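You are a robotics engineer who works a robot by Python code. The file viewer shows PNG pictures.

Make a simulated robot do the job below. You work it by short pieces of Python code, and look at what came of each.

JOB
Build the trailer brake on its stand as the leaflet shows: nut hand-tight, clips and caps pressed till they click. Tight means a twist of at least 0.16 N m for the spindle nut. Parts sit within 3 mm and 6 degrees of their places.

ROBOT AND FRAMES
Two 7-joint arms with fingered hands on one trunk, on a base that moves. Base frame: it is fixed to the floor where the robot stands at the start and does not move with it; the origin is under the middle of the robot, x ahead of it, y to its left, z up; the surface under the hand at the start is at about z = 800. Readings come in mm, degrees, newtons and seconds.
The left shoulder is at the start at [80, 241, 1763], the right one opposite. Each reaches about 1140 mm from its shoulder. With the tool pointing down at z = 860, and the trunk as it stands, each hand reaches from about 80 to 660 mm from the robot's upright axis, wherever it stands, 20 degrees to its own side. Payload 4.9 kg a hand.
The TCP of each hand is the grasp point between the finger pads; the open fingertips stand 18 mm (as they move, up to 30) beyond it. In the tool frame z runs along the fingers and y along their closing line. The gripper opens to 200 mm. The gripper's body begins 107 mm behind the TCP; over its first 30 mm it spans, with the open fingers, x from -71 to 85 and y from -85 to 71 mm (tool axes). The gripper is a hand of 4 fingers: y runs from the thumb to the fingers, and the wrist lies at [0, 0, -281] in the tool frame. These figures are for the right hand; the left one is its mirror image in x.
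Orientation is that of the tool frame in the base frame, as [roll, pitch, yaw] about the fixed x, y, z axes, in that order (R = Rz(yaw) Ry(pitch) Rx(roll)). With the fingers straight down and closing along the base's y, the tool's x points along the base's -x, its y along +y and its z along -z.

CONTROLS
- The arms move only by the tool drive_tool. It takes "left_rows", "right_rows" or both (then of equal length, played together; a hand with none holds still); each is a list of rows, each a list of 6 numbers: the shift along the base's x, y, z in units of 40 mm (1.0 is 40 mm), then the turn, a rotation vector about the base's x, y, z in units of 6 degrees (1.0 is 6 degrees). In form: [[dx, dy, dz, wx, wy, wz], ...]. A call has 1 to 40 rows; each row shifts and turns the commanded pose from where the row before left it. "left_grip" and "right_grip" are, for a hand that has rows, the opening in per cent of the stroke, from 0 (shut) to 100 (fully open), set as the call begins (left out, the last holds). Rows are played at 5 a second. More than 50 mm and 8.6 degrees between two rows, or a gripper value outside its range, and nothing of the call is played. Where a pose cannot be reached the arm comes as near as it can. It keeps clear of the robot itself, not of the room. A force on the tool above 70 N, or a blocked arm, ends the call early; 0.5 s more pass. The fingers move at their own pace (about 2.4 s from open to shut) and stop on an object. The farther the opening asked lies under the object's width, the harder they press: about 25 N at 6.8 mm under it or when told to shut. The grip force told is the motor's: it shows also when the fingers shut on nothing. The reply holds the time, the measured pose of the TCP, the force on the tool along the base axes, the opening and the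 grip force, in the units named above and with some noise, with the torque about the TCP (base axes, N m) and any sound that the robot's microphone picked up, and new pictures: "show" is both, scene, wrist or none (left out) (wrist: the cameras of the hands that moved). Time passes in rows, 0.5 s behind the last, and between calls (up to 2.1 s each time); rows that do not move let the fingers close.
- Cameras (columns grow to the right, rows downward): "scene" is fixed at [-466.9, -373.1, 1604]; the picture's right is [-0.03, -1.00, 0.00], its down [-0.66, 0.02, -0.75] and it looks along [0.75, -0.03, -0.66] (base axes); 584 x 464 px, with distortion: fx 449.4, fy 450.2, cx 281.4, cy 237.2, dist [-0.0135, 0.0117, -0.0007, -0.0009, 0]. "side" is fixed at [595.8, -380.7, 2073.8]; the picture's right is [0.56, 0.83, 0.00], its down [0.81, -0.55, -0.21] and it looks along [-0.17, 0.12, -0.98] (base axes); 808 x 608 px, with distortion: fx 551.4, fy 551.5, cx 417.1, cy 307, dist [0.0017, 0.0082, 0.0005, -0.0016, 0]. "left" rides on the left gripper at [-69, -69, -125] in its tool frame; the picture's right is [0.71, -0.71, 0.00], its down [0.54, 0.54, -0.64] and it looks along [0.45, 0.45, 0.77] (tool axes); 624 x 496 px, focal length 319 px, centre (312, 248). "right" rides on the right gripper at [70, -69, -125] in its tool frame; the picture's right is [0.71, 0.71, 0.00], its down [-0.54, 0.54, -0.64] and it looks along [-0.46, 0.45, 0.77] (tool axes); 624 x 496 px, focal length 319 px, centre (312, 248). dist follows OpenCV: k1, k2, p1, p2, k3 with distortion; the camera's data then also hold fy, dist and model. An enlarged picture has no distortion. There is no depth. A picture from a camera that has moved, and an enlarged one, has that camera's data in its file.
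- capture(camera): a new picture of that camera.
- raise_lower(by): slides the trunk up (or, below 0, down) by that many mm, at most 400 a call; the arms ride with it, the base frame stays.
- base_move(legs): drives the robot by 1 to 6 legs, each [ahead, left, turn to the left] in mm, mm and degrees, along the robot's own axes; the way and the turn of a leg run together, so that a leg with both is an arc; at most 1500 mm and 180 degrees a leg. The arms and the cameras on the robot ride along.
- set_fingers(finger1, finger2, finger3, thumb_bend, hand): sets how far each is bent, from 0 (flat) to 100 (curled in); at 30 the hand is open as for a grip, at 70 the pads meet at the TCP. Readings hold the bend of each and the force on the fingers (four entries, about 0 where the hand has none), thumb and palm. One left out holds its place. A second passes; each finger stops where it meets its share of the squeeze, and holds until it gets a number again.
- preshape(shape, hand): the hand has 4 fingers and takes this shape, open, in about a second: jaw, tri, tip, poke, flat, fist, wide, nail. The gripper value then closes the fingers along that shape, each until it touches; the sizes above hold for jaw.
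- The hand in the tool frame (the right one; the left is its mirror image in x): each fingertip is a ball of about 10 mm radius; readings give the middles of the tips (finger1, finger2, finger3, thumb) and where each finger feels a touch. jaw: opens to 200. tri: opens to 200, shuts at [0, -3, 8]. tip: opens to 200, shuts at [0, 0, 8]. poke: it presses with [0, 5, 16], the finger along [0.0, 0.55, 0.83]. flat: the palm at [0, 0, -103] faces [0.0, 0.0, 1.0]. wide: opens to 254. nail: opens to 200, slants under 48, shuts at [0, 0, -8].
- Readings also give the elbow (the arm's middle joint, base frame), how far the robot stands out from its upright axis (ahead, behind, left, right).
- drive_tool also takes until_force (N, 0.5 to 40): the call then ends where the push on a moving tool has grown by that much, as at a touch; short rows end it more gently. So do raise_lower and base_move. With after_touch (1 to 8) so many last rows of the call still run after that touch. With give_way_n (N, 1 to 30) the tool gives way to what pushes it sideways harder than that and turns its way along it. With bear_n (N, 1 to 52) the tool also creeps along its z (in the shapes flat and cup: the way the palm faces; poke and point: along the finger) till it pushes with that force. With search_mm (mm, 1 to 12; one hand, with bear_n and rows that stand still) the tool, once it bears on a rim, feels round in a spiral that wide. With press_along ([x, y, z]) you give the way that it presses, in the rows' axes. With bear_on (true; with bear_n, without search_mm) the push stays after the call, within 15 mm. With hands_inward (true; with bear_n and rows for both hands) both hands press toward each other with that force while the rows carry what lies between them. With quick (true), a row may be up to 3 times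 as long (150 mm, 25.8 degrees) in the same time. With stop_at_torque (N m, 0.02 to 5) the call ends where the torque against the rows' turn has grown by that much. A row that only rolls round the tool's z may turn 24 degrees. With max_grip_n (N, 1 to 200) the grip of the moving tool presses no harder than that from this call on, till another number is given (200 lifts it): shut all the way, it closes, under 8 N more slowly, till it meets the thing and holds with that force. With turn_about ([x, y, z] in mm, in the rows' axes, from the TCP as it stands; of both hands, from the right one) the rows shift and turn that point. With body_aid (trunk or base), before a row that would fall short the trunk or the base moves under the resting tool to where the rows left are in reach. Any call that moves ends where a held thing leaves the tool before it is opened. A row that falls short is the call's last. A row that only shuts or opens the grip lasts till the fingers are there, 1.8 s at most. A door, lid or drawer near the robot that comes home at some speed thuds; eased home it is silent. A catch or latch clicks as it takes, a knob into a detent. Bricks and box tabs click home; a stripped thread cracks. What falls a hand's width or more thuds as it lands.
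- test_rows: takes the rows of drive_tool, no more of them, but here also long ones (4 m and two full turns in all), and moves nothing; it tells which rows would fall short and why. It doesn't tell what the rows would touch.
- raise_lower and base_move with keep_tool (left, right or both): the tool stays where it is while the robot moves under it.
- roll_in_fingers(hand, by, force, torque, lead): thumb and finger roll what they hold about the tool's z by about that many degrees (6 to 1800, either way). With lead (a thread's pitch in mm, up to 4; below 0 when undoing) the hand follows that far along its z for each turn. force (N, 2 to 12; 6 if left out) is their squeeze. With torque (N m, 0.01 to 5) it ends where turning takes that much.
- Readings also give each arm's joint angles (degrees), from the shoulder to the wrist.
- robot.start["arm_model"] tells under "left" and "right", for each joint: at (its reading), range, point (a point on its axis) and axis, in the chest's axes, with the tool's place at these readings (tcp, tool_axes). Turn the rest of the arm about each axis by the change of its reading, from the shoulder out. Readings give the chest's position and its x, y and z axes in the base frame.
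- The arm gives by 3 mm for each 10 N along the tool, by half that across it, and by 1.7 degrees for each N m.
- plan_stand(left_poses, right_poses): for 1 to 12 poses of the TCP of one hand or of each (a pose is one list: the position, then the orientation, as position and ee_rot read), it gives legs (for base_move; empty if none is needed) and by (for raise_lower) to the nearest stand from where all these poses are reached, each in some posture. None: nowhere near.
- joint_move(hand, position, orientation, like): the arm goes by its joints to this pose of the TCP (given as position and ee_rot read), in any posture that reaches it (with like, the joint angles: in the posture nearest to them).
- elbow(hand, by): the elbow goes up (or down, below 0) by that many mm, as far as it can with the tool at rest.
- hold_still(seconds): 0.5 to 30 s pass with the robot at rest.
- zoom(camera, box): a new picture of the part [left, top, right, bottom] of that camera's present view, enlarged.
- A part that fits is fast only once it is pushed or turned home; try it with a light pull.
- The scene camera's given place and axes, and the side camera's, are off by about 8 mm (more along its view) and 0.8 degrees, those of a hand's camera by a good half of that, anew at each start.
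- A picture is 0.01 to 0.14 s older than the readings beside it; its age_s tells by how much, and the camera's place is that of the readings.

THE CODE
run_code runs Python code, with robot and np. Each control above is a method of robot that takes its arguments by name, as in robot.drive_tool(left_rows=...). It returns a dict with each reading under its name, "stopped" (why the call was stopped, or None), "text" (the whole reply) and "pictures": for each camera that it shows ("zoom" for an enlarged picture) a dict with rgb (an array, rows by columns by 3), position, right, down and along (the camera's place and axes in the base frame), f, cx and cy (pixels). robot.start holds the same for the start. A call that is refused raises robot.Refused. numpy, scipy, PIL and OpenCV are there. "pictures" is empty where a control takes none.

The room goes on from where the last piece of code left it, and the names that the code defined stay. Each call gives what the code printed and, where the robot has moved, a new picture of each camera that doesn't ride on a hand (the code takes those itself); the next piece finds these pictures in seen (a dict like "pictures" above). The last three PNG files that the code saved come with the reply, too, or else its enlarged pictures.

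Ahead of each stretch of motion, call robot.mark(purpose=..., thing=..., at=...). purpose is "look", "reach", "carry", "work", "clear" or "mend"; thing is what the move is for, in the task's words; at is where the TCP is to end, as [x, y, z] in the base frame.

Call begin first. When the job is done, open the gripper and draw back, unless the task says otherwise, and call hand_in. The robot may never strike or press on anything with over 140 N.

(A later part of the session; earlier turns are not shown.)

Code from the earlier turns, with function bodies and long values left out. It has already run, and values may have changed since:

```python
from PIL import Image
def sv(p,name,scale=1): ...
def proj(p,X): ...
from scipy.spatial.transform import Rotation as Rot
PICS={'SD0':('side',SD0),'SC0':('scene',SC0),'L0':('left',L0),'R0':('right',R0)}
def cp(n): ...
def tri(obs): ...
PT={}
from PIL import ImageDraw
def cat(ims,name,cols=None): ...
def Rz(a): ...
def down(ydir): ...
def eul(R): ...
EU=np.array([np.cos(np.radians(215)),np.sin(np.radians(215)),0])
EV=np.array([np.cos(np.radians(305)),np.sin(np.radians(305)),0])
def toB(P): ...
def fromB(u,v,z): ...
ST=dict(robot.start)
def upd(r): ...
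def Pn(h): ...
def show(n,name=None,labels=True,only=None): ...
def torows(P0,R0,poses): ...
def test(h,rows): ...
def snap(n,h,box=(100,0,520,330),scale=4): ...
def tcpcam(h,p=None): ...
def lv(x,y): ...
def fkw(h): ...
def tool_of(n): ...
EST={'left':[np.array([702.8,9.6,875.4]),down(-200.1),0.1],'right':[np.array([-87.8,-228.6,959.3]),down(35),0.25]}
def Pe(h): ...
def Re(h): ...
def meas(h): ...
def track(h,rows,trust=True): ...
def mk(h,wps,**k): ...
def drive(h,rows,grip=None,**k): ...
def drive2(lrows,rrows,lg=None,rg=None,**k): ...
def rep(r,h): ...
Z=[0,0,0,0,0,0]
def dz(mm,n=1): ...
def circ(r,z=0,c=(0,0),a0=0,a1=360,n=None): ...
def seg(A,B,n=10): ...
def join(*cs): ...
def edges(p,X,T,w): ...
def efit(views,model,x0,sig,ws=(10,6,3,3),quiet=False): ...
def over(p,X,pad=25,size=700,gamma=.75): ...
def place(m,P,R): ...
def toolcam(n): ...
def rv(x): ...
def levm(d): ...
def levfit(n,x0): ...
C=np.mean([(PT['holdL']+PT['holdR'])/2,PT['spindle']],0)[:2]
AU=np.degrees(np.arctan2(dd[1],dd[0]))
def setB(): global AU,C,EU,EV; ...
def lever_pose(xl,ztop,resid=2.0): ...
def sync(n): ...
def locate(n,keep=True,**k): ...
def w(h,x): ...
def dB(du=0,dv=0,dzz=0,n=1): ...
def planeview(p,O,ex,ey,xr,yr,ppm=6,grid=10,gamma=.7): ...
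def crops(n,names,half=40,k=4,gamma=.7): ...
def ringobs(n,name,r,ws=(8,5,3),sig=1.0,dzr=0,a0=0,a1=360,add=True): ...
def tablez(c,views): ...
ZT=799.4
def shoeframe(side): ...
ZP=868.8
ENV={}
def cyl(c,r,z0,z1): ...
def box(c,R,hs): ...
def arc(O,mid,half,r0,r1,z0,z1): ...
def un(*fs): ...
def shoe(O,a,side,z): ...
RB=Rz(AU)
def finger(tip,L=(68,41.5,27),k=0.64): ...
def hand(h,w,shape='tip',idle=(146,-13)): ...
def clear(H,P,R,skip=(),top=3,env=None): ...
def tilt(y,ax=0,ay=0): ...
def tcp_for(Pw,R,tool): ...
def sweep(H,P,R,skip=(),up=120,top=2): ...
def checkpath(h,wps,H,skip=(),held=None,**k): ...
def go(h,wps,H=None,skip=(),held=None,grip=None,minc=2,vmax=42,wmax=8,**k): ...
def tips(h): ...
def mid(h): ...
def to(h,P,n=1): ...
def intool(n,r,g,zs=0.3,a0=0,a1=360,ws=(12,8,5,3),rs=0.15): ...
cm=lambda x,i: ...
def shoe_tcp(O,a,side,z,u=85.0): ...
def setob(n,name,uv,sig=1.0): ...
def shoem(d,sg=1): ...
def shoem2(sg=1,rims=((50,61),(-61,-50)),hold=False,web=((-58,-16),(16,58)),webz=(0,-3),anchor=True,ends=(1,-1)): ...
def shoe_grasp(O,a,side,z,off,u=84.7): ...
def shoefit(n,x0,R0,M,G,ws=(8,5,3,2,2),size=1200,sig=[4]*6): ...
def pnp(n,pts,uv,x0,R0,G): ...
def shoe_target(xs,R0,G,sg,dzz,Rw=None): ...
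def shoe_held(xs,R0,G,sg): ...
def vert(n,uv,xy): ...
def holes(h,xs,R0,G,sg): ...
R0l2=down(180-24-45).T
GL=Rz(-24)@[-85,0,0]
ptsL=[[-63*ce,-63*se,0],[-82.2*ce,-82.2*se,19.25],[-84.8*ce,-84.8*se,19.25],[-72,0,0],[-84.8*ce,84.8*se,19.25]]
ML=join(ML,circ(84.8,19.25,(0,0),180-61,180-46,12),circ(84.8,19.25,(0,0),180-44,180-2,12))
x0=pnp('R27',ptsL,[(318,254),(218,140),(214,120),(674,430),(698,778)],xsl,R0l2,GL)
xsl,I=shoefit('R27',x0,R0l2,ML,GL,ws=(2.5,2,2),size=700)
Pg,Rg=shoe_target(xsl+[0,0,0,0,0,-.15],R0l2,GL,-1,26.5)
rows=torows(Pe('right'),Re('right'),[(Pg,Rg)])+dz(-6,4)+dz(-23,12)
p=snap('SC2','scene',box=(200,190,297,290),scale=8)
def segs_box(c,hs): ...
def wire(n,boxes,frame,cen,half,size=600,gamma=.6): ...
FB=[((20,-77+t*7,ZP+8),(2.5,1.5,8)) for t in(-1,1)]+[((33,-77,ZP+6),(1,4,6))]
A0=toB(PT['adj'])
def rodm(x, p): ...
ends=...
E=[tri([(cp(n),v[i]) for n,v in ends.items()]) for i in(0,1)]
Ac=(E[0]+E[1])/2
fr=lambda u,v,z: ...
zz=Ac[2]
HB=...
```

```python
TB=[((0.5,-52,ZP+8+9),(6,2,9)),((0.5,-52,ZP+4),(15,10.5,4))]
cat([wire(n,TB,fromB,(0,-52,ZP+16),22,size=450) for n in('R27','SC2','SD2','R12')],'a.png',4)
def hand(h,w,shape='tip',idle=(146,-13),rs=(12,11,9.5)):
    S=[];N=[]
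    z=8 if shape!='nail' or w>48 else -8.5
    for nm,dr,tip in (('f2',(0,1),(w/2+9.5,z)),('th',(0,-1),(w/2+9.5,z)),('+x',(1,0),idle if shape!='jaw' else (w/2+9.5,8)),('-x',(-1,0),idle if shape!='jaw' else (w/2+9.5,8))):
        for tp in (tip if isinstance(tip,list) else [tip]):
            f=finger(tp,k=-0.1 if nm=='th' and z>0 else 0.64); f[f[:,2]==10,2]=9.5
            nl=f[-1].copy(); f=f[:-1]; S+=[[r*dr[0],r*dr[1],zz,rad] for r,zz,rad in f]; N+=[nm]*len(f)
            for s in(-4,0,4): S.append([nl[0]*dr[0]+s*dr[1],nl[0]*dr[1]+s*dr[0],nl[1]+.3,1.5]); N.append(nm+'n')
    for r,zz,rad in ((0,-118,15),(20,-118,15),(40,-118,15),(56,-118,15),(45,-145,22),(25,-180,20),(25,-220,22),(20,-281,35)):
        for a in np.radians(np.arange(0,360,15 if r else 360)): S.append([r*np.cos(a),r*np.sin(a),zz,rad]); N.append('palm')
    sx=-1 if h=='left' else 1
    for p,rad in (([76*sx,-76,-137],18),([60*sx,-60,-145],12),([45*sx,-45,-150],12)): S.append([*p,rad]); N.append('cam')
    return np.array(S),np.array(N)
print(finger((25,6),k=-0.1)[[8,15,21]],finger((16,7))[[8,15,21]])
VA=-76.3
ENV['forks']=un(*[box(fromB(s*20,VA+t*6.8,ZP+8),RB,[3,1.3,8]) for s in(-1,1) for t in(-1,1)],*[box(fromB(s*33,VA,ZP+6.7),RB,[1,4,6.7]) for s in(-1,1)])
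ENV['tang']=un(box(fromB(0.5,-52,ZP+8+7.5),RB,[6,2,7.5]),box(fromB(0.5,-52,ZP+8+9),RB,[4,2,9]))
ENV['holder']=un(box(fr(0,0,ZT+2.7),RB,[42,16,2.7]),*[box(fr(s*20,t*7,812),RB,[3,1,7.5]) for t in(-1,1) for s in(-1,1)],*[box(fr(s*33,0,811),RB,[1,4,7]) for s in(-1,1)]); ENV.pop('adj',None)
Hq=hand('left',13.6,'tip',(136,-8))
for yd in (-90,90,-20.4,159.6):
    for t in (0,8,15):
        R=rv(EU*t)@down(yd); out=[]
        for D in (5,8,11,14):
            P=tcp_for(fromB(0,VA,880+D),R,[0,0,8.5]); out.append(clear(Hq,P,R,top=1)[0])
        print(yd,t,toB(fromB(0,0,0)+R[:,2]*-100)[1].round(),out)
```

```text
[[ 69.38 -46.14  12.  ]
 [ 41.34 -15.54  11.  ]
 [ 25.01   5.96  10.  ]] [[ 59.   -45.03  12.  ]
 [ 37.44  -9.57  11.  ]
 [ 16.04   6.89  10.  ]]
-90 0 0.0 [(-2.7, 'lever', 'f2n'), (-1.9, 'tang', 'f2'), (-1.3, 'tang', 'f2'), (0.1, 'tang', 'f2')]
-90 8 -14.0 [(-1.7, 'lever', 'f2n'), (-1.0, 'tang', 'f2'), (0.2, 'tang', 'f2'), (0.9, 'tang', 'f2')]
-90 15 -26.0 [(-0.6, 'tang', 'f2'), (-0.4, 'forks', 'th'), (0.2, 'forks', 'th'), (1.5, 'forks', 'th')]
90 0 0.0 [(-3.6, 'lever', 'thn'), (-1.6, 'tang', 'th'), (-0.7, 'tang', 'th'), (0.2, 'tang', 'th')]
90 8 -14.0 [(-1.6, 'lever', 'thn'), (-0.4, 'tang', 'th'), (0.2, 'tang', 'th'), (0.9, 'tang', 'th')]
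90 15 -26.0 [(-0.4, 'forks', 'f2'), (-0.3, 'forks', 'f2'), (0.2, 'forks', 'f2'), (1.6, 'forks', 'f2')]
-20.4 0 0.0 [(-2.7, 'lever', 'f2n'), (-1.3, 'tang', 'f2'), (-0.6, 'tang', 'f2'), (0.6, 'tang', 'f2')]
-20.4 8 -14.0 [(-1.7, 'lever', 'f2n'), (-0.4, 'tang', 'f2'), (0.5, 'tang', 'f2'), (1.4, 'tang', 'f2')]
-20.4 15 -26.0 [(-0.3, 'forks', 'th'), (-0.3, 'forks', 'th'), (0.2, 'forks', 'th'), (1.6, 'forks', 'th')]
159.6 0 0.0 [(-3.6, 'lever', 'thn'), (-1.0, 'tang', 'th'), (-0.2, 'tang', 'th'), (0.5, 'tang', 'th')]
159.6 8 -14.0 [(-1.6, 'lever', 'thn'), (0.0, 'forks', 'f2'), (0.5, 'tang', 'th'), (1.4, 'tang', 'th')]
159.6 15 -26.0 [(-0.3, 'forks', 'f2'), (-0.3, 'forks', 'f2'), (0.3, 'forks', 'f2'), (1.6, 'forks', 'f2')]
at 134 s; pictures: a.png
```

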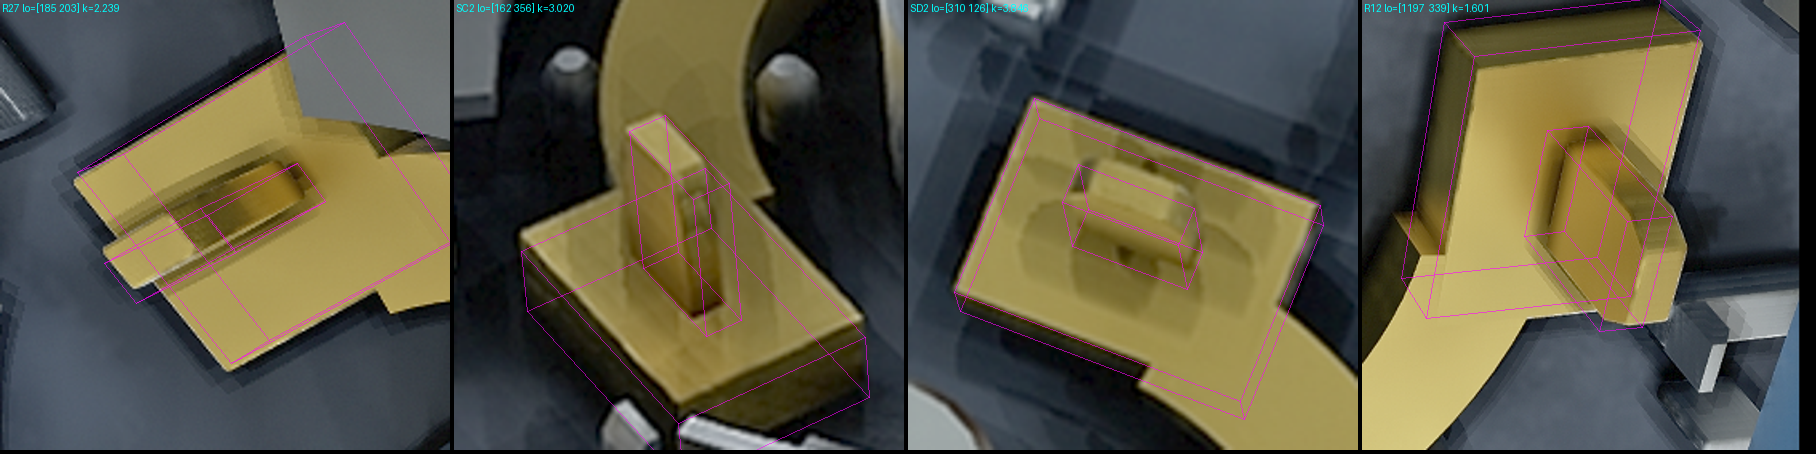

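```python
ENV['lever']=un(arc(C,AU+178,88,39,53,ZP,ZP+8.5),cyl(PT['pivot'],11,ZP,ZP+8.5),box(fromB(0.5,-52.3,ZP+4.8),RB,[15,10.5,4.8]))
for yd in (-90,-20.4):
    for t in (-8,-4,0,4,8):
        R=rv(EU*t)@down(yd); P=tcp_for(Ac,R,[0,0,8])
        print(yd,t,[sweep(hand('left',22,'tip',idl),P,R,top=2,skip=('holder',)) for idl in((146,-13),(116,6))])
```

```text
-90 -8 [[(-10.0, 'plate', '-x'), (-2.8, 'shoeL', '-xn')], [(1.7, 'table', '+xn'), (15.2, 'plate', '-xn')]]
-90 -4 [[(-10.8, 'plate', '-x'), (-3.8, 'shoeL', '-xn')], [(4.9, 'table', 'f2n'), (15.2, 'plate', '-xn')]]
-90 0 [[(-10.5, 'plate', '-x'), (-4.5, 'shoeL', '-xn')], [(6.2, 'table', 'f2n'), (14.2, 'base', '-xn')]]
-90 4 [[(-11.0, 'plate', '-x'), (-4.2, 'shoeL', '-xn')], [(4.8, 'table', 'thn'), (13.8, 'base', '-xn')]]
-90 8 [[(-11.1, 'plate', '-x'), (-4.0, 'shoeL', '-xn')], [(1.7, 'table', '-xn'), (13.8, 'base', '-xn')]]
-20.4 -8 [[(-5.3, 'dust', '-x'), (3.7, 'table', 'f2n')], [(1.8, 'table', '-xn'), (15.3, 'dust', '-xn')]]
-20.4 -4 [[(-5.7, 'dust', '-x'), (4.9, 'table', 'f2n')], [(4.9, 'table', 'f2n'), (15.2, 'dust', '-xn')]]
-20.4 0 [[(-6.2, 'dust', '-xn'), (6.2, 'table', 'f2n')], [(6.2, 'table', 'f2n'), (15.2, 'dust', '-xn')]]
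-20.4 4 [[(-4.0, 'dust', '-x'), (4.8, 'table', 'thn')], [(4.8, 'table', 'thn'), (15.2, 'dust', '-xn')]]
-20.4 8 [[(1.2, 'dust', '-x'), (3.5, 'table', 'thn')], [(1.8, 'table', '+xn'), (15.2, 'dust', '-xn')]]
at 134 s; pictures: none, as the robot has not moved
```

```python
robot.mark(purpose='clear',thing='left brake shoe',at=fromB(6,340,1100).tolist())
drive('right',[Z],grip=11,max_grip_n=200)
P0=Pe('right'); rw=[(P0+[0,0,60],None),(fromB(-60,120,1040),None),(fromB(6,335,1105),down(-59))]
checkpath('right',rw,hand('right',22,'jaw'),skip=('shoeL','holdL'),vmax=35)
lw=[(Pe('left'),None),(np.array([Ac[0],Ac[1],965]),down(-90))]
b=mk('right',rw,vmax=35); a=mk('left',lw[1:],n=len(b)-4); a=[Z]*4+a
test('right',b); test('left',a)
robot.mark(purpose='reach',thing='adjuster',at=[Ac[0],Ac[1],826])
drive2(a,b,lg=11.5)
r=upd(robot.set_fingers(finger1=26,hand='left')); rep(r,'left'); print(ST['left_bend'])
snap('SC3','scene',box=(200,190,297,290),scale=8); sv(PICS['SC3'][1],'a.png')
```

```text
right t=135.7 P [ 433.7 -295.8  900.6] rot [-176.6, -1.8, 54.9] F [-0.4, 0.0, 1.1] T [0.01, 0.0, 0.03] w 21.7 gf 0.0 ff [0.1, 0.0, 0.0, 0.1, 0.7, 0.1] 
    q [-12.3, 1.6, -15.8, 90.7, 2.8, -95.4, 8.7] tips [[18.8, 0.7, 6.9], [0.6, 17.9, 5.8], [-17.3, -1.3, 6.0], [-0.1, -17.6, 6.5]] chest 1653.2
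   | left_mean force: [0.04, 0.01, -0.12] | right_mean force: [-0.15, -0.02, 0.1] | right_touch: [-, -, -, [5.7, -32.2, 0.7]] | right joints allow a turn about the tool's z of: [160.0, -180.0]
   est right [ 433.72 -295.9   901.63] meas [ 433.71 -295.86  901.74] rot err [-0.18 -0.16 -0.04]
path 14 rows [(7.5, 'ancL', '-x', 0), (10.6, 'plate', 'f2n', 0), (14.6, 'lever', '-xn', 0), (27.7, 'clip', '-x', 0)]
14 rows: every row is in reach
right fingertips at the last pose, as now bent (base frame): [[553.0, -583.0, 1098.0], [547.0, -606.0, 1099.0], [522.0, -599.0, 1099.0], [528.0, -576.0, 1098.0]]
14 rows: every row is in reach
left fingertips at the last pose, as now bent (base frame): [[447.0, -310.0, 978.0], [593.0, -376.0, 957.0], [737.0, -309.0, 975.0], [593.0, -244.0, 956.0]]
left t=139.5 P [ 593.2 -310.8  964.5] rot [179.8, 0.2, 0.0] F [0.1, 1.0, 0.0] T [0.03, 0.03, -0.01] w 21.5 gf 0.0 ff [0.0, 0.0, 0.0, 0.0, 0.0, 0.0] 
    q [-6.2, 8.0, -10.6, 92.0, 1.7, -99.7, -18.5] tips [[-146.0, 0.8, -13.2], [-0.1, 21.1, 9.1], [142.8, 0.3, -10.9], [-0.4, -21.4, 7.2]] chest 1654.4
right t=139.5 P [ 536.7 -591.2 1105.1] rot [179.8, 0.1, 31.1] F [0.6, -0.4, -0.9] T [-0.02, -0.02, -0.02] w 21.5 gf 0.1 ff [0.0, 0.0, 0.0, 0.1, 0.0, 0.1] 
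    q [-7.2, 36.2, -6.5, 69.3, 3.8, -105.1, 17.8] tips [[20.7, 0.5, 7.7], [0.2, 20.3, 7.4], [-20.1, -0.5, 7.8], [0.9, -20.1, 7.8]] chest 1654.4
   | left joints allow a turn about the tool's z of: [150.0, -190.0] | right joints allow a turn about the tool's z of: [170.0, -210.0]
   est left [ 592.67 -309.86  964.52] meas [ 592.94 -310.57  964.15] rot err [-0.18  0.22 -0.04]
   est right [ 537.37 -590.75 1105.01] meas [ 537.11 -590.95 1105.01] rot err [-0.24 -0.02  0.11]
left t=140.5 P [ 593.3 -310.9  964.5] rot [179.8, 0.2, 0.0] F [-0.1, 0.1, 0.1] T [0.02, -0.01, 0.01] w 109.3 gf 0.0 ff [0.1, 0.0, 0.1, 0.1, 0.0, 0.0] 
    q [-6.2, 8.0, -10.6, 92.0, 1.7, -99.7, -18.5] tips [[-122.0, -0.5, 3.4], [-0.1, 21.1, 9.1], [142.8, 0.3, -10.9], [-0.4, -21.4, 7.2]] chest 1654.4
   | left_mean force: [-0.11, -0.14, 0.12] | right_mean force: [-0.09, -0.09, -0.32]
[22.0, 65.0, 0.0, 66.0]
at 141 s; pictures: scene, side, a.png
```

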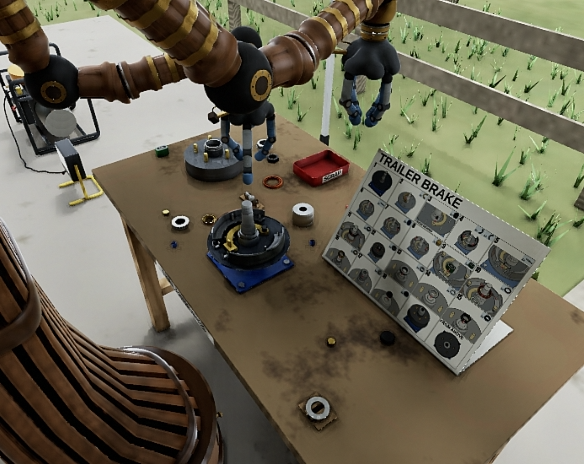

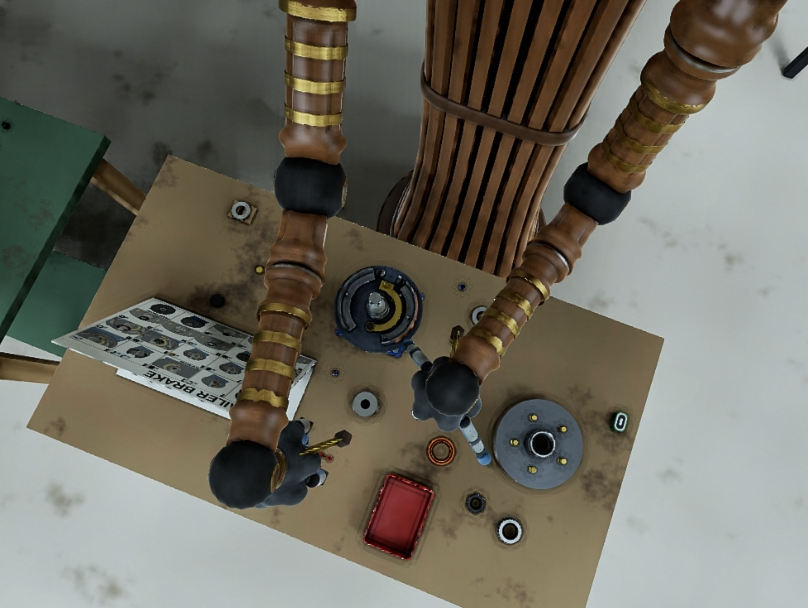

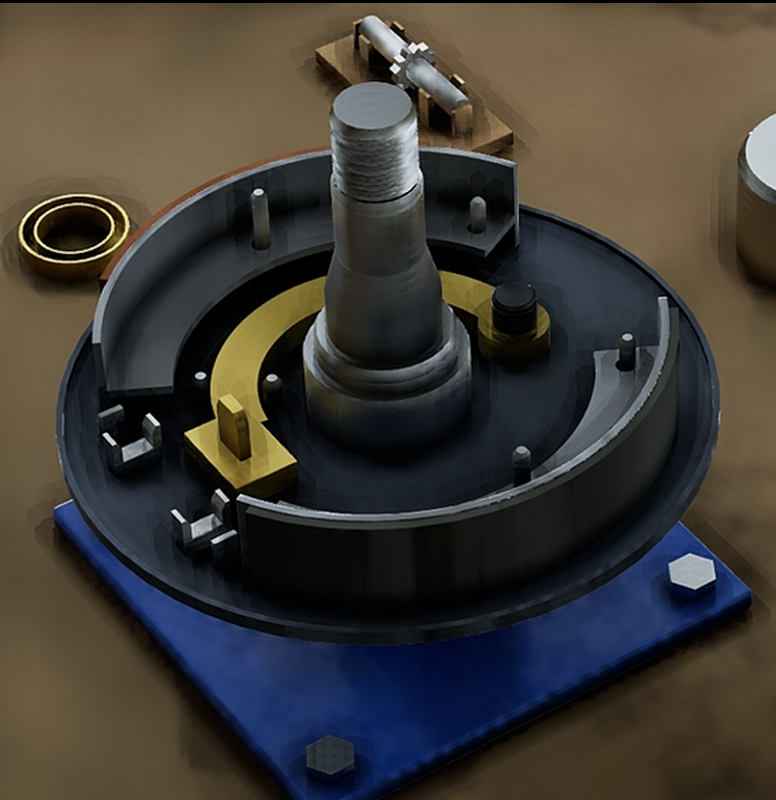

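```python
Ha=hand('left',23,'tip',(120,4))
go('left',[([Ac[0],Ac[1],853],None)],Ha,vmax=30)
snap('L12','left',box=(100,60,520,400),scale=3.5)
HB=[((s*20,t*7,812),(3,1,7.5)) for t in(-1,1) for s in(-1,1)]+[((0,0,zz),(31,5,5))]
cat([show('L12').resize((840,680)),wire('L12',HB,fr,(0,0,zz),40,size=680)],'a.png')
```

```text
path 6 rows [(11.1, 'plate', '-xn', 4), (14.6, 'holder', 'f2n', 5), (23.0, 'shoeL', '-xn', 3), (33.4, 'table', 'thn', 5)]
left t=142.0 P [ 592.9 -308.8  852. ] rot [179.9, 0.3, 0.0] F [0.1, 0.1, -0.8] T [0.0, 0.01, 0.01] w 102.9 gf 0.1 ff [0.1, 0.1, 0.1, 0.1, 0.1, 0.0] 
    q [-6.5, 8.9, -10.7, 75.5, 1.9, -84.1, -18.6] tips [[-116.0, 0.2, 5.4], [-0.1, 21.1, 9.1], [142.8, 0.3, -10.9], [-0.4, -21.4, 7.2]] chest 1654.4
   | left joints allow a turn about the tool's z of: [150.0, -190.0]
   est left [ 592.55 -308.74  852.85] meas [ 592.87 -308.48  852.65] rot err [-0.1   0.25 -0.02]
L12 cam in tool [ -69.56  -69.98 -126.16]
at 142 s; pictures: scene, side, a.png
```

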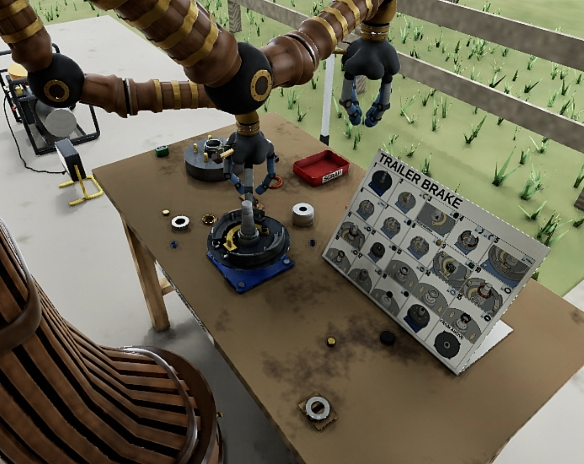

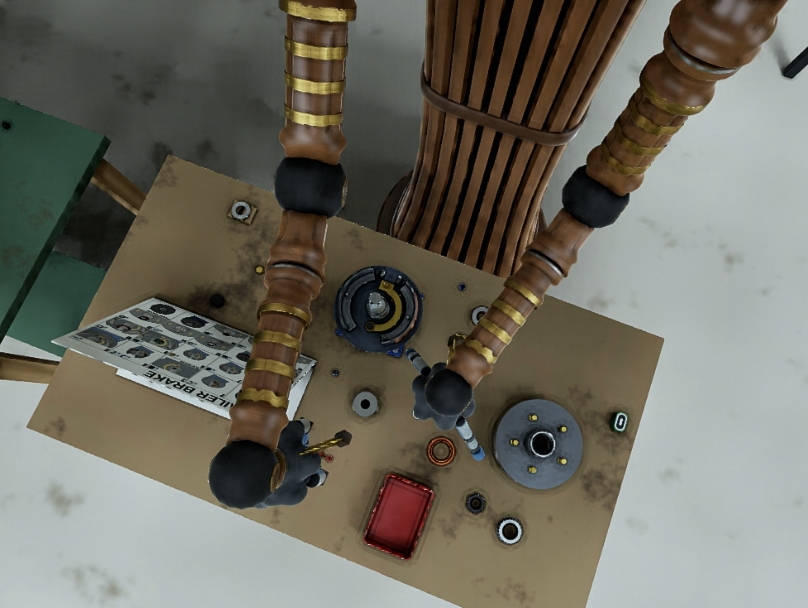

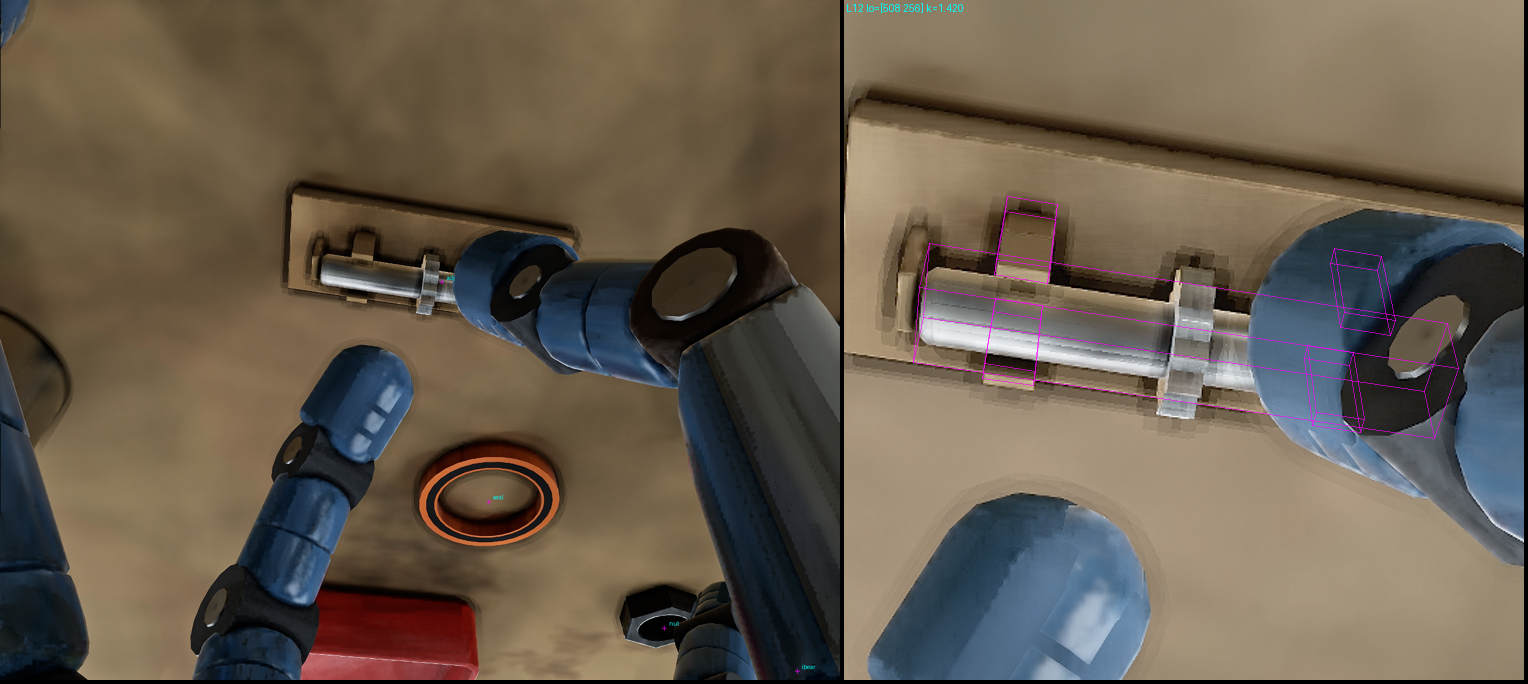

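```python
robot.mark(purpose='reach',thing='adjuster',at=[Ac[0],Ac[1],826])
tg=Ac+0.3*EU+0.3*EV
drive('left',mk('left',[([tg[0],tg[1],836],down(-90))],n=2)+dz(-10,4),until_force=3)
r=upd(robot.set_fingers(finger2=76,thumb_bend=76,hand='left')); rep(r,'left'); print(ST['left_bend'])
p=snap('L13','left',box=(200,150,430,330),scale=4); sv(p,'a.png')
```

```text
left t=143.8 P [ 592.2 -310.8  825.4] rot [179.9, 0.3, 0.0] F [0.3, 0.3, 0.5] T [0.01, 0.03, -0.01] w 102.9 gf 0.0 ff [0.0, 0.1, 0.0, 0.1, 0.0, 0.1] 
    q [-6.9, 9.8, -10.8, 70.4, 2.1, -79.9, -18.3] tips [[-116.0, 0.2, 5.4], [-0.1, 21.1, 9.1], [142.8, 0.3, -10.9], [-0.4, -21.4, 7.2]] chest 1654.4
   | left joints allow a turn about the tool's z of: [160.0, -190.0]
   est left [ 592.28 -309.51  826.08] meas [ 592.37 -309.85  826.26] rot err [-0.14  0.27 -0.01]
left t=144.8 P [ 592.  -308.3  827.6] rot [-180.0, 0.2, 0.0] F [-1.3, 7.1, 3.1] T [0.07, 0.0, -0.02] w 101.3 gf 13.6 ff [0.1, 10.0, 0.1, 0.0, 17.0, 0.0] 
    q [-6.8, 9.7, -10.8, 70.7, 2.1, -80.3, -18.4] tips [[-116.0, 0.2, 5.4], [0.4, 18.2, 7.2], [142.8, 0.3, -10.9], [0.0, -11.6, 9.1]] chest 1653.9
   | left_mean force: [-0.23, 2.57, 1.4] | left_touch: [-, [-0.7, 10.0, 9.3], -, [-0.3, -5.1, 8.6]] | right_mean force: [-0.02, -0.3, 0.05]
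[26.0, 67.0, 0.0, 70.0]
L13 cam in tool [ -68.74  -71.7  -124.76]
at 145 s; pictures: scene, side, a.png
```

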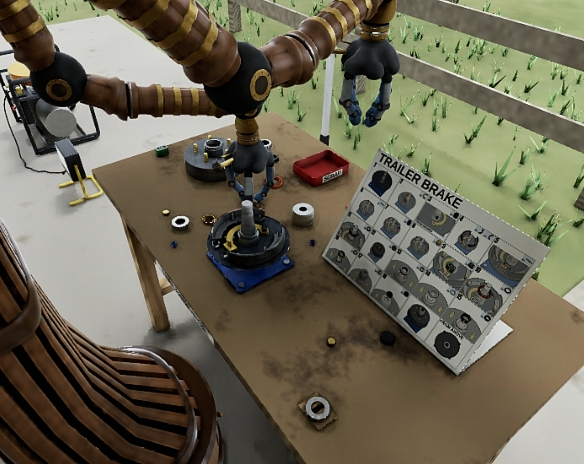

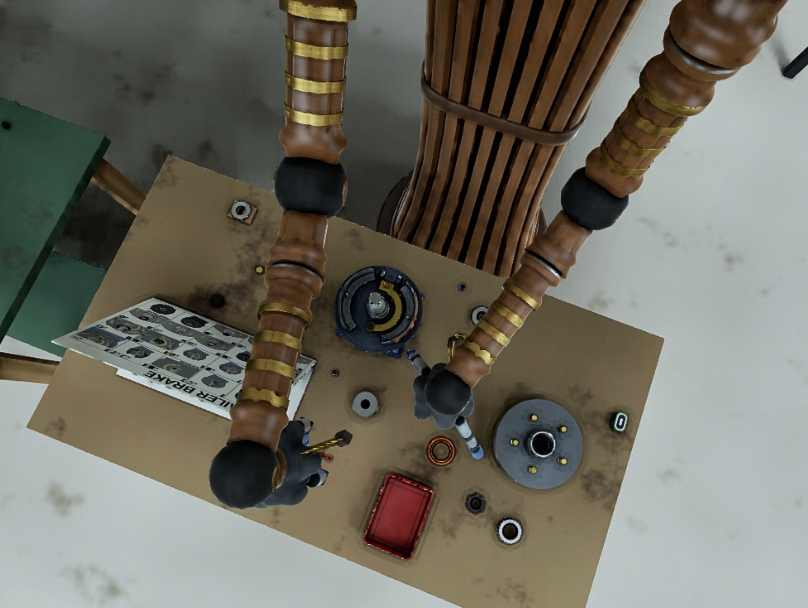

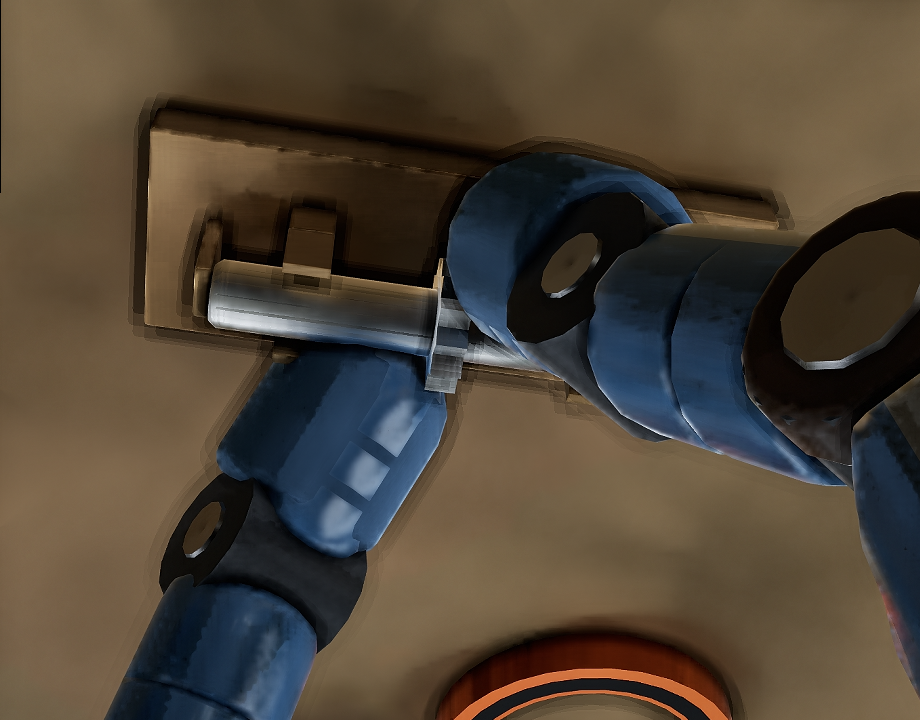

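```python
import inspect
for k,v in PT.items(): print(k,np.round(v,1),np.round(toB(v),1))
print(ENV.keys())
print(type(rodm), Ac, VA, RB)
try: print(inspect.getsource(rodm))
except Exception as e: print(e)
print(EST)
print({k:v for k,v in ST.items() if k!='text'})
print(list(PICS.keys()))
```

```text
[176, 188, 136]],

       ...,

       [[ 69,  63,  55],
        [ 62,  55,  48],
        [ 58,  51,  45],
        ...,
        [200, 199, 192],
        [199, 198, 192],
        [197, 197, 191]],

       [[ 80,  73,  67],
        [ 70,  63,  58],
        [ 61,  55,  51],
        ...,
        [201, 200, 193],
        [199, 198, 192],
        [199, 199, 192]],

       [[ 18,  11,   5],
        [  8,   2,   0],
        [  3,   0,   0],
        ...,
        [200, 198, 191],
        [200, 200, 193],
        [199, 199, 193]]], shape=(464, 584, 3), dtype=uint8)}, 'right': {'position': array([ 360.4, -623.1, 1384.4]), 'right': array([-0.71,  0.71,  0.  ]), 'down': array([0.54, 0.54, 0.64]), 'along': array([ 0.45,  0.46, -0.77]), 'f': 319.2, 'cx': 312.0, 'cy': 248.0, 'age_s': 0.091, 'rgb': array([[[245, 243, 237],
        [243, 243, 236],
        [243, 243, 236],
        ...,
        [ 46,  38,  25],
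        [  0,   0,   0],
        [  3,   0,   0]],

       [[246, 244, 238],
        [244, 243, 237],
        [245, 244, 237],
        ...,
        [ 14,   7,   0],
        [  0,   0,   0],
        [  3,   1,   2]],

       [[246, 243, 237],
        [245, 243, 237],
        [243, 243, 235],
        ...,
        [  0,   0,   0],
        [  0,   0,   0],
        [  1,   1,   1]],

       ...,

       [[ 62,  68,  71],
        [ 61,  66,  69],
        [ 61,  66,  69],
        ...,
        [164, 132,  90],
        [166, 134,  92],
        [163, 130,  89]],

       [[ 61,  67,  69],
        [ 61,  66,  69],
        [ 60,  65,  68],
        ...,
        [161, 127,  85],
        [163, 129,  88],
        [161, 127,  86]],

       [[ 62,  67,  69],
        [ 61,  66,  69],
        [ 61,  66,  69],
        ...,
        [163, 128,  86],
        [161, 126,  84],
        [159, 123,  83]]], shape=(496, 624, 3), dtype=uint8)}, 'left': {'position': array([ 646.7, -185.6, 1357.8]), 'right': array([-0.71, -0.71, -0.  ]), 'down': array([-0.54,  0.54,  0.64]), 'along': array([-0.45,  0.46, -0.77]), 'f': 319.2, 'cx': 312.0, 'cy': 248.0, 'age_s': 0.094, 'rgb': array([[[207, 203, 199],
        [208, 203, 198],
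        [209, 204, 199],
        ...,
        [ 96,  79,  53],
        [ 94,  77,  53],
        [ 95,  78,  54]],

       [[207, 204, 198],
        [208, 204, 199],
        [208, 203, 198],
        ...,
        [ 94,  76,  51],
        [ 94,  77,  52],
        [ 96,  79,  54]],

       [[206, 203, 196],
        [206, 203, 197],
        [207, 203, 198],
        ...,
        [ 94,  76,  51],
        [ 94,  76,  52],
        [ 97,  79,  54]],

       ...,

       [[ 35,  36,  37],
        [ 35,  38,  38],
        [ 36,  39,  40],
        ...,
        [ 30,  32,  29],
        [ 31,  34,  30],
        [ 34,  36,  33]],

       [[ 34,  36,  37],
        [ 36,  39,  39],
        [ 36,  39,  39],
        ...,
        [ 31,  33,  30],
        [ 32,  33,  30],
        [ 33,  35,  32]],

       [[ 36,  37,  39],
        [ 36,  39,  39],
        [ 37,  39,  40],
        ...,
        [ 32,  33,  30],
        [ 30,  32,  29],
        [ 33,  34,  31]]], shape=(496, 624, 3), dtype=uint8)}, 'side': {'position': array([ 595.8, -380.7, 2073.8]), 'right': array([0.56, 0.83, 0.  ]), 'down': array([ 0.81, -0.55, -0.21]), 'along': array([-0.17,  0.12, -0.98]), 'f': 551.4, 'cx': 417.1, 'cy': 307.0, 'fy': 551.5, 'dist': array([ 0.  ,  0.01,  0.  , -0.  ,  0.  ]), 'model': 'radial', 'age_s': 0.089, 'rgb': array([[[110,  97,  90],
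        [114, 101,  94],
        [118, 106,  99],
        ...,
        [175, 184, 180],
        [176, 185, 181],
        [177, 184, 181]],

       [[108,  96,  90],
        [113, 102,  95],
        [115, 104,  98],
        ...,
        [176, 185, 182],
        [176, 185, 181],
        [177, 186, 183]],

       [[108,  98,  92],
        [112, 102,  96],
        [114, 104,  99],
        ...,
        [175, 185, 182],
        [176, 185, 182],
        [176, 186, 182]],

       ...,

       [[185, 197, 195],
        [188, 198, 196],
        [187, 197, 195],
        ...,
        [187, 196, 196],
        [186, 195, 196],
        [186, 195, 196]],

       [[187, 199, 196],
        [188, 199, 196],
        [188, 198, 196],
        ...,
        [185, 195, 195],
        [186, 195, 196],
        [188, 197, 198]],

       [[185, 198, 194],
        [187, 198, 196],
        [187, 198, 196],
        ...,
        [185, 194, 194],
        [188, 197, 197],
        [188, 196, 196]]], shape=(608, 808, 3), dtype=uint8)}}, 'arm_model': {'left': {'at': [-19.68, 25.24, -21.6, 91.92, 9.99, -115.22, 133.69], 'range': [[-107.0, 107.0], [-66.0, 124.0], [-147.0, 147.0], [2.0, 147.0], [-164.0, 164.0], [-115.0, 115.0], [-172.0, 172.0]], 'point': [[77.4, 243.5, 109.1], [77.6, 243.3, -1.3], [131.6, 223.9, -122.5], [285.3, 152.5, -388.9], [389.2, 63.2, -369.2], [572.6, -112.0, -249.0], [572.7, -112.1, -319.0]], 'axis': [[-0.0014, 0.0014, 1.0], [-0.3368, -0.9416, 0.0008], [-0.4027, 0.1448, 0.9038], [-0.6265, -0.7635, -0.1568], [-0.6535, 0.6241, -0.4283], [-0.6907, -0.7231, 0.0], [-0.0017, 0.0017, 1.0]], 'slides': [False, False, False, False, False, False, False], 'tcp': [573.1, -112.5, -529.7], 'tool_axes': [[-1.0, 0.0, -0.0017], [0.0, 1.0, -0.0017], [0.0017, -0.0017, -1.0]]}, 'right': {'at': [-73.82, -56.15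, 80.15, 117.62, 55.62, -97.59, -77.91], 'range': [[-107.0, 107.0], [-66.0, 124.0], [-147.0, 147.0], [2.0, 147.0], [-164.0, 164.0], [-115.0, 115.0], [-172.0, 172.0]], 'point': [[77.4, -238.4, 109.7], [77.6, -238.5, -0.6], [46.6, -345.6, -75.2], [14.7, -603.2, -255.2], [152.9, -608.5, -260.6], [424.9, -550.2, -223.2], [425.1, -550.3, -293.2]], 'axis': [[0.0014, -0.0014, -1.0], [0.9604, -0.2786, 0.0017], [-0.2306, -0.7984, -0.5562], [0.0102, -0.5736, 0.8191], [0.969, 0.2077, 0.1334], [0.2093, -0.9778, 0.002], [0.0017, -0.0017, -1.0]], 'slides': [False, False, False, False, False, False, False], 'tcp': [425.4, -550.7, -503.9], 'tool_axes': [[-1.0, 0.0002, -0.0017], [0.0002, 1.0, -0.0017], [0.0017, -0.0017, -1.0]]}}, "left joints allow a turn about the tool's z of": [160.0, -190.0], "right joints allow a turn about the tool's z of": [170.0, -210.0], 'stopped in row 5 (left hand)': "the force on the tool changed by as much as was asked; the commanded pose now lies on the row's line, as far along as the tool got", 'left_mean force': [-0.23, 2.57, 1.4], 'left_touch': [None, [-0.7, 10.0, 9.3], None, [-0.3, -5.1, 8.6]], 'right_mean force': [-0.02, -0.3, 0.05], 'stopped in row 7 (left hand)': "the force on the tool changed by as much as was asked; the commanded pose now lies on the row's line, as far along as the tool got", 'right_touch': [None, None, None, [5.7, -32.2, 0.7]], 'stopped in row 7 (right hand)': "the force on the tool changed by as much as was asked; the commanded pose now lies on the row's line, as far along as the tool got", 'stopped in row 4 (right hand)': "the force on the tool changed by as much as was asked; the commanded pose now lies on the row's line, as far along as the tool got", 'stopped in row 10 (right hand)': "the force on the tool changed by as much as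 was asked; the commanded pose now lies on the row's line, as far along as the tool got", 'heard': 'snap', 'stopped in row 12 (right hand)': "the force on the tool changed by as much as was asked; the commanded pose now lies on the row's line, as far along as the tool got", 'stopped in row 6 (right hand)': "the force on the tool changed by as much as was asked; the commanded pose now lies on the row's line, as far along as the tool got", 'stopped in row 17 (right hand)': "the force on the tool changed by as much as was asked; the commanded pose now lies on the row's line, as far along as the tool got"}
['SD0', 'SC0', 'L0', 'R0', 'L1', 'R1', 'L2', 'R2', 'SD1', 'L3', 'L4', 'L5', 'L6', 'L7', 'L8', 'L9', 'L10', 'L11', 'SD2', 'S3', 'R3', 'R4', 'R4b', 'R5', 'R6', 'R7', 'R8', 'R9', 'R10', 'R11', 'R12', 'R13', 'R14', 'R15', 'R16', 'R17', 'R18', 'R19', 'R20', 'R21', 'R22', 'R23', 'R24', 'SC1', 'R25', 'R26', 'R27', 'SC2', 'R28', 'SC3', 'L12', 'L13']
at 145 s; pictures: none, as the robot has not moved
```

```python
for k,v in PT.items(): print(k,np.round(v,1),np.round(toB(v),1))
print(list(ENV.keys()))
print(Ac, VA, RB)
for h in EST: print(h,EST[h][0],eul(EST[h][1]),EST[h][2])
print(Pn('left'),ST['left_ee_rot'])
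```

```text
ancL [ 418.4 -338.1  894. ] [-39.9  59.7 894. ]
ancR [ 352.5 -383.9  894. ] [ 40.3  59.7 894. ]
baseA [ 335.  -403.9  812.5] [ 66.1  66.1 812.5]
capL [541.1 -69.2 809.8] [-294.3  -90.8  809.8]
capR [ 101.2 -491.6  808.9] [308.1   4.3 808.9]
clip [ 171.5 -359.2  809.6] [174.7 -64.1 809.6]
dust [ 510.3 -452.9  840.2] [-49.7 206.5 840.2]
eye1 [ 563.3 -587.1  807.1] [-16.5 346.9 807.1]
holdL [ 410.4 -270.9  904.2] [-71.8   0.  904.2]
holdR [ 292.5 -353.1  903.6] [ 71.9   0.  903.6]
hub [ 794.8 -183.8  880.6] [-437.   148.3  880.6]
ibear [ 912.8 -341.8  815.8] [-443.5  345.4  815.8]
levc1 [743.8  17.  809.8] [-509.9  -45.6  809.8]
levhole [660.2  44.  809.8] [-456.8 -115.5  809.8]
magnet [862.5  -0.9 827.2] [-597.1   37.   827.2]
nut [ 824.4 -370.1  813.3] [-354.7  318.1  813.3]
obear [ 492.4 -117.6  814.2] [-226.7  -78.8  814.2]
pivot [ 377.5 -349.8  887.1] [  0.3  45.9 887.1]
plug [ 109.3 -612.6  810.7] [370.6 108.3 810.7]
retainer [ 510.9 -194.2  808.3] [-198.1   -5.5  808.3]
seal [ 690.9 -370.6  807.4] [-244.9  242.2  807.4]
shL_anc [ 260.8 -495.2  813.2] [179.2  98.5 813.2]
shR_anc [  68.4 -361.   812.7] [ 260.4 -121.6  812.7]
shR_hold [ 128.3 -392.   812.9] [228.9 -61.9 812.9]
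spindle [ 351.5 -311.9  981.2] [ -0.1  -0.  981.2]
sprL [ 406.8 -113.9  812.8] [-158.6 -130.9  812.8]
sprR [ 409.6 -473.4  812.5] [ 44.6 165.7 812.5]
stub1 [ 353.4 -276.9  878. ] [-21.6 -27.7 878. ]
stub2 [ 354.5 -255.3  877.7] [-34.9 -44.8 877.7]
stud0 [ 759.6 -229.8  877. ] [-381.8  165.9  877. ]
stud1 [ 740.3 -165.7  876.9] [-402.6  102.3  876.9]
stud2 [ 795.2 -127.4  877. ] [-469.5  102.3  877. ]
stud3 [ 848.3 -167.8  877.5] [-490.   165.8  877.5]
stud4 [ 826.8 -230.8  877.1] [-436.4  205.1  877.1]
tabcorner [ 361.6 -493.9  803. ] [ 95.7 155.1 803. ]
washer [ -50.1 -451.7  815.2] [ 409.4 -114.9  815.2]
eye2 [ 494.8 -628.8  806.1] [ 63.5 342.  806.1]
adj [ 595.3 -305.9  817. ] [-203.4  134.5  817. ]
shL_hold [ 194.  -503.2  813.5] [238.6  66.9 813.5]
boltF [ 260.3 -295.3  812.2] [ 65.3 -65.8 812.2]
cliptop [ 377.8 -349.7  888.5] [  0.   46.  888.5]
['table', 'base', 'plate', 'spindle', 'holdL', 'holdR', 'ancL', 'ancR', 'stub1', 'stub2', 'pivot', 'lever', 'tang', 'forks', 'capR', 'capL', 'sprL', 'sprR', 'plug', 'nut', 'retainer', 'obear', 'ibear', 'seal', 'dust', 'magnet', 'washer', 'drum', 'spring', 'leaflet', 'tray', 'clip', 'shoeR', 'shoeL', 'holder']
[ 592.31 -308.93  817.92] -76.3 [[-0.82  0.57  0.  ]
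 [-0.57 -0.82  0.  ]
 [ 0.    0.    1.  ]]
left [ 592.28 -309.51  826.08] [180.   0.   0.] 0.1104603863843525
right [ 537.37 -590.75 1105.01] [180.   0.  31.] 0.2581809883781539
[ 592.  -308.3  827.6] [-180.0, 0.2, 0.0]
at 145 s; pictures: none, as the robot has not moved
```

```python
snap('L14','left',box=(180,60,440,300),scale=4)
sv(PICS['L14'][1],'a.png')
sd=robot.capture(camera='side')['pictures']['side']; sv(sd,'b.png',1.5)
```

```text
L14 cam in tool [ -68.74  -71.7  -124.76]
at 145 s; pictures: a.png, b.png
```

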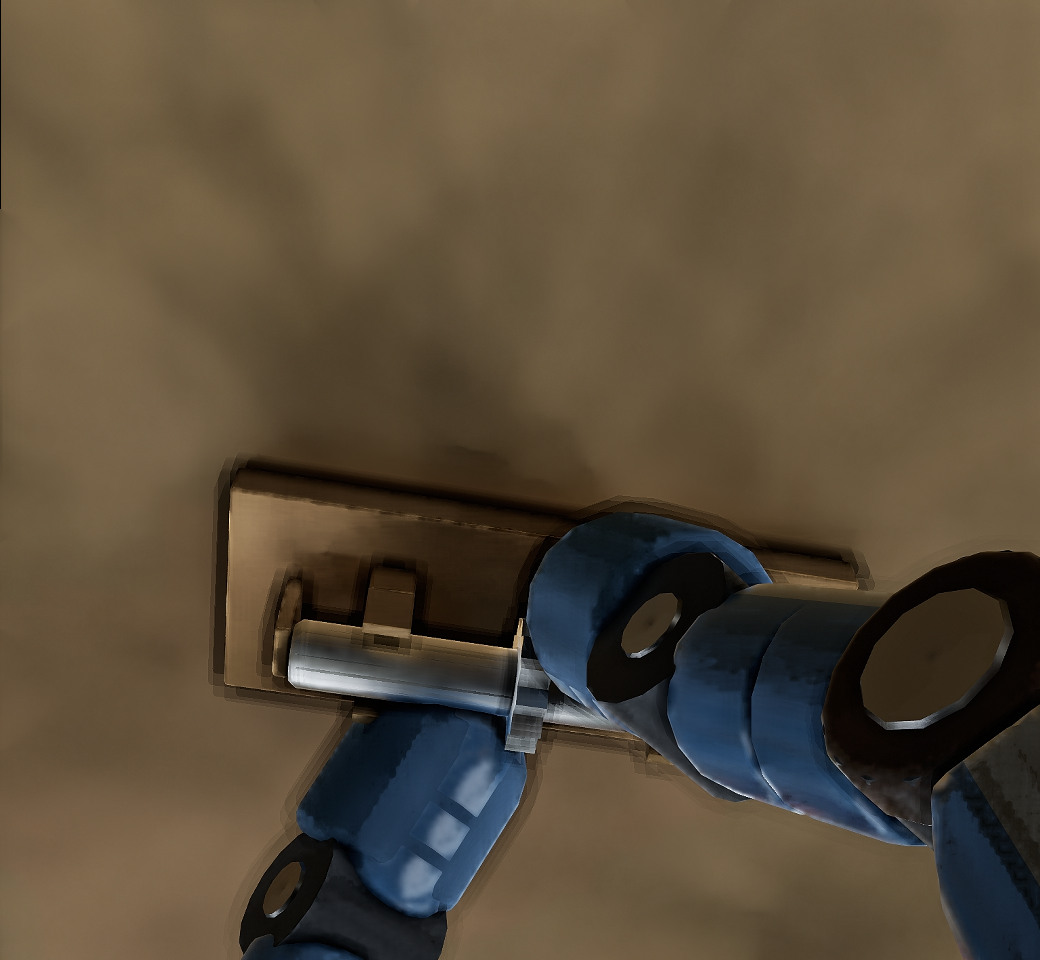

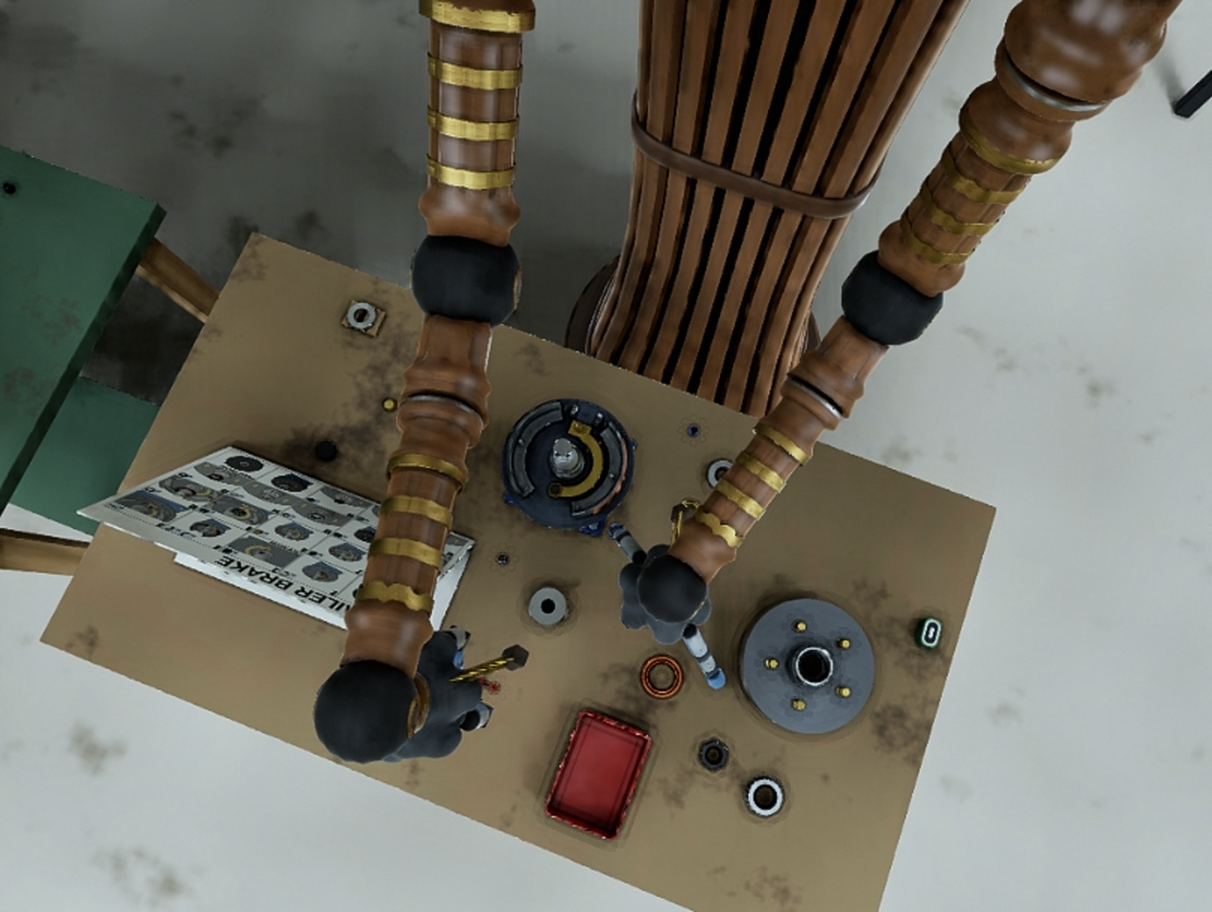

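```python
EST['left'][0]=np.array([592.2,-308.6,827.0])
robot.mark(purpose='carry',thing='adjuster',at=fromB(0,VA,890).round().tolist())
rows=[[0,1.5/40,3/40,0,0,0],[0,0.5/40,6/40,0,0,0],[0,0,10/40,0,0,0],[0,0,20/40,0,0,0],[0,0,30/40,0,0,0],[0,0,30/40,0,0,0],[0,0,20/40,0,0,0]]
r=drive('left',rows)
snap('L15','left',box=(180,100,440,330),scale=4)
sv(PICS['L15'][1],'a.png')
```

```text
left t=146.5 P [ 591.  -306.9  947. ] rot [179.8, 0.2, 0.0] F [0.1, 0.2, -0.1] T [-0.02, 0.0, -0.02] w 101.1 gf 12.0 ff [0.1, 12.1, 0.0, 0.0, 12.1, 0.1] 
    q [-6.3, 7.3, -10.5, 90.4, 1.6, -97.2, -18.6] tips [[-116.0, 0.2, 5.4], [1.9, 19.7, 9.0], [142.8, 0.3, -10.9], [0.4, -7.7, 7.8]] chest 1652.8
   | left_touch: [-, [2.0, 14.1, 10.6], -, [0.7, -1.6, 9.6]] | left joints allow a turn about the tool's z of: [150.0, -190.0]
   est left [ 591.68 -306.48  945.96] meas [ 590.67 -306.24  945.88] rot err [-0.25  0.22  0.03]
L15 cam in tool [ -69.93  -70.77 -122.7 ]
at 146 s; pictures: scene, side, a.png
```

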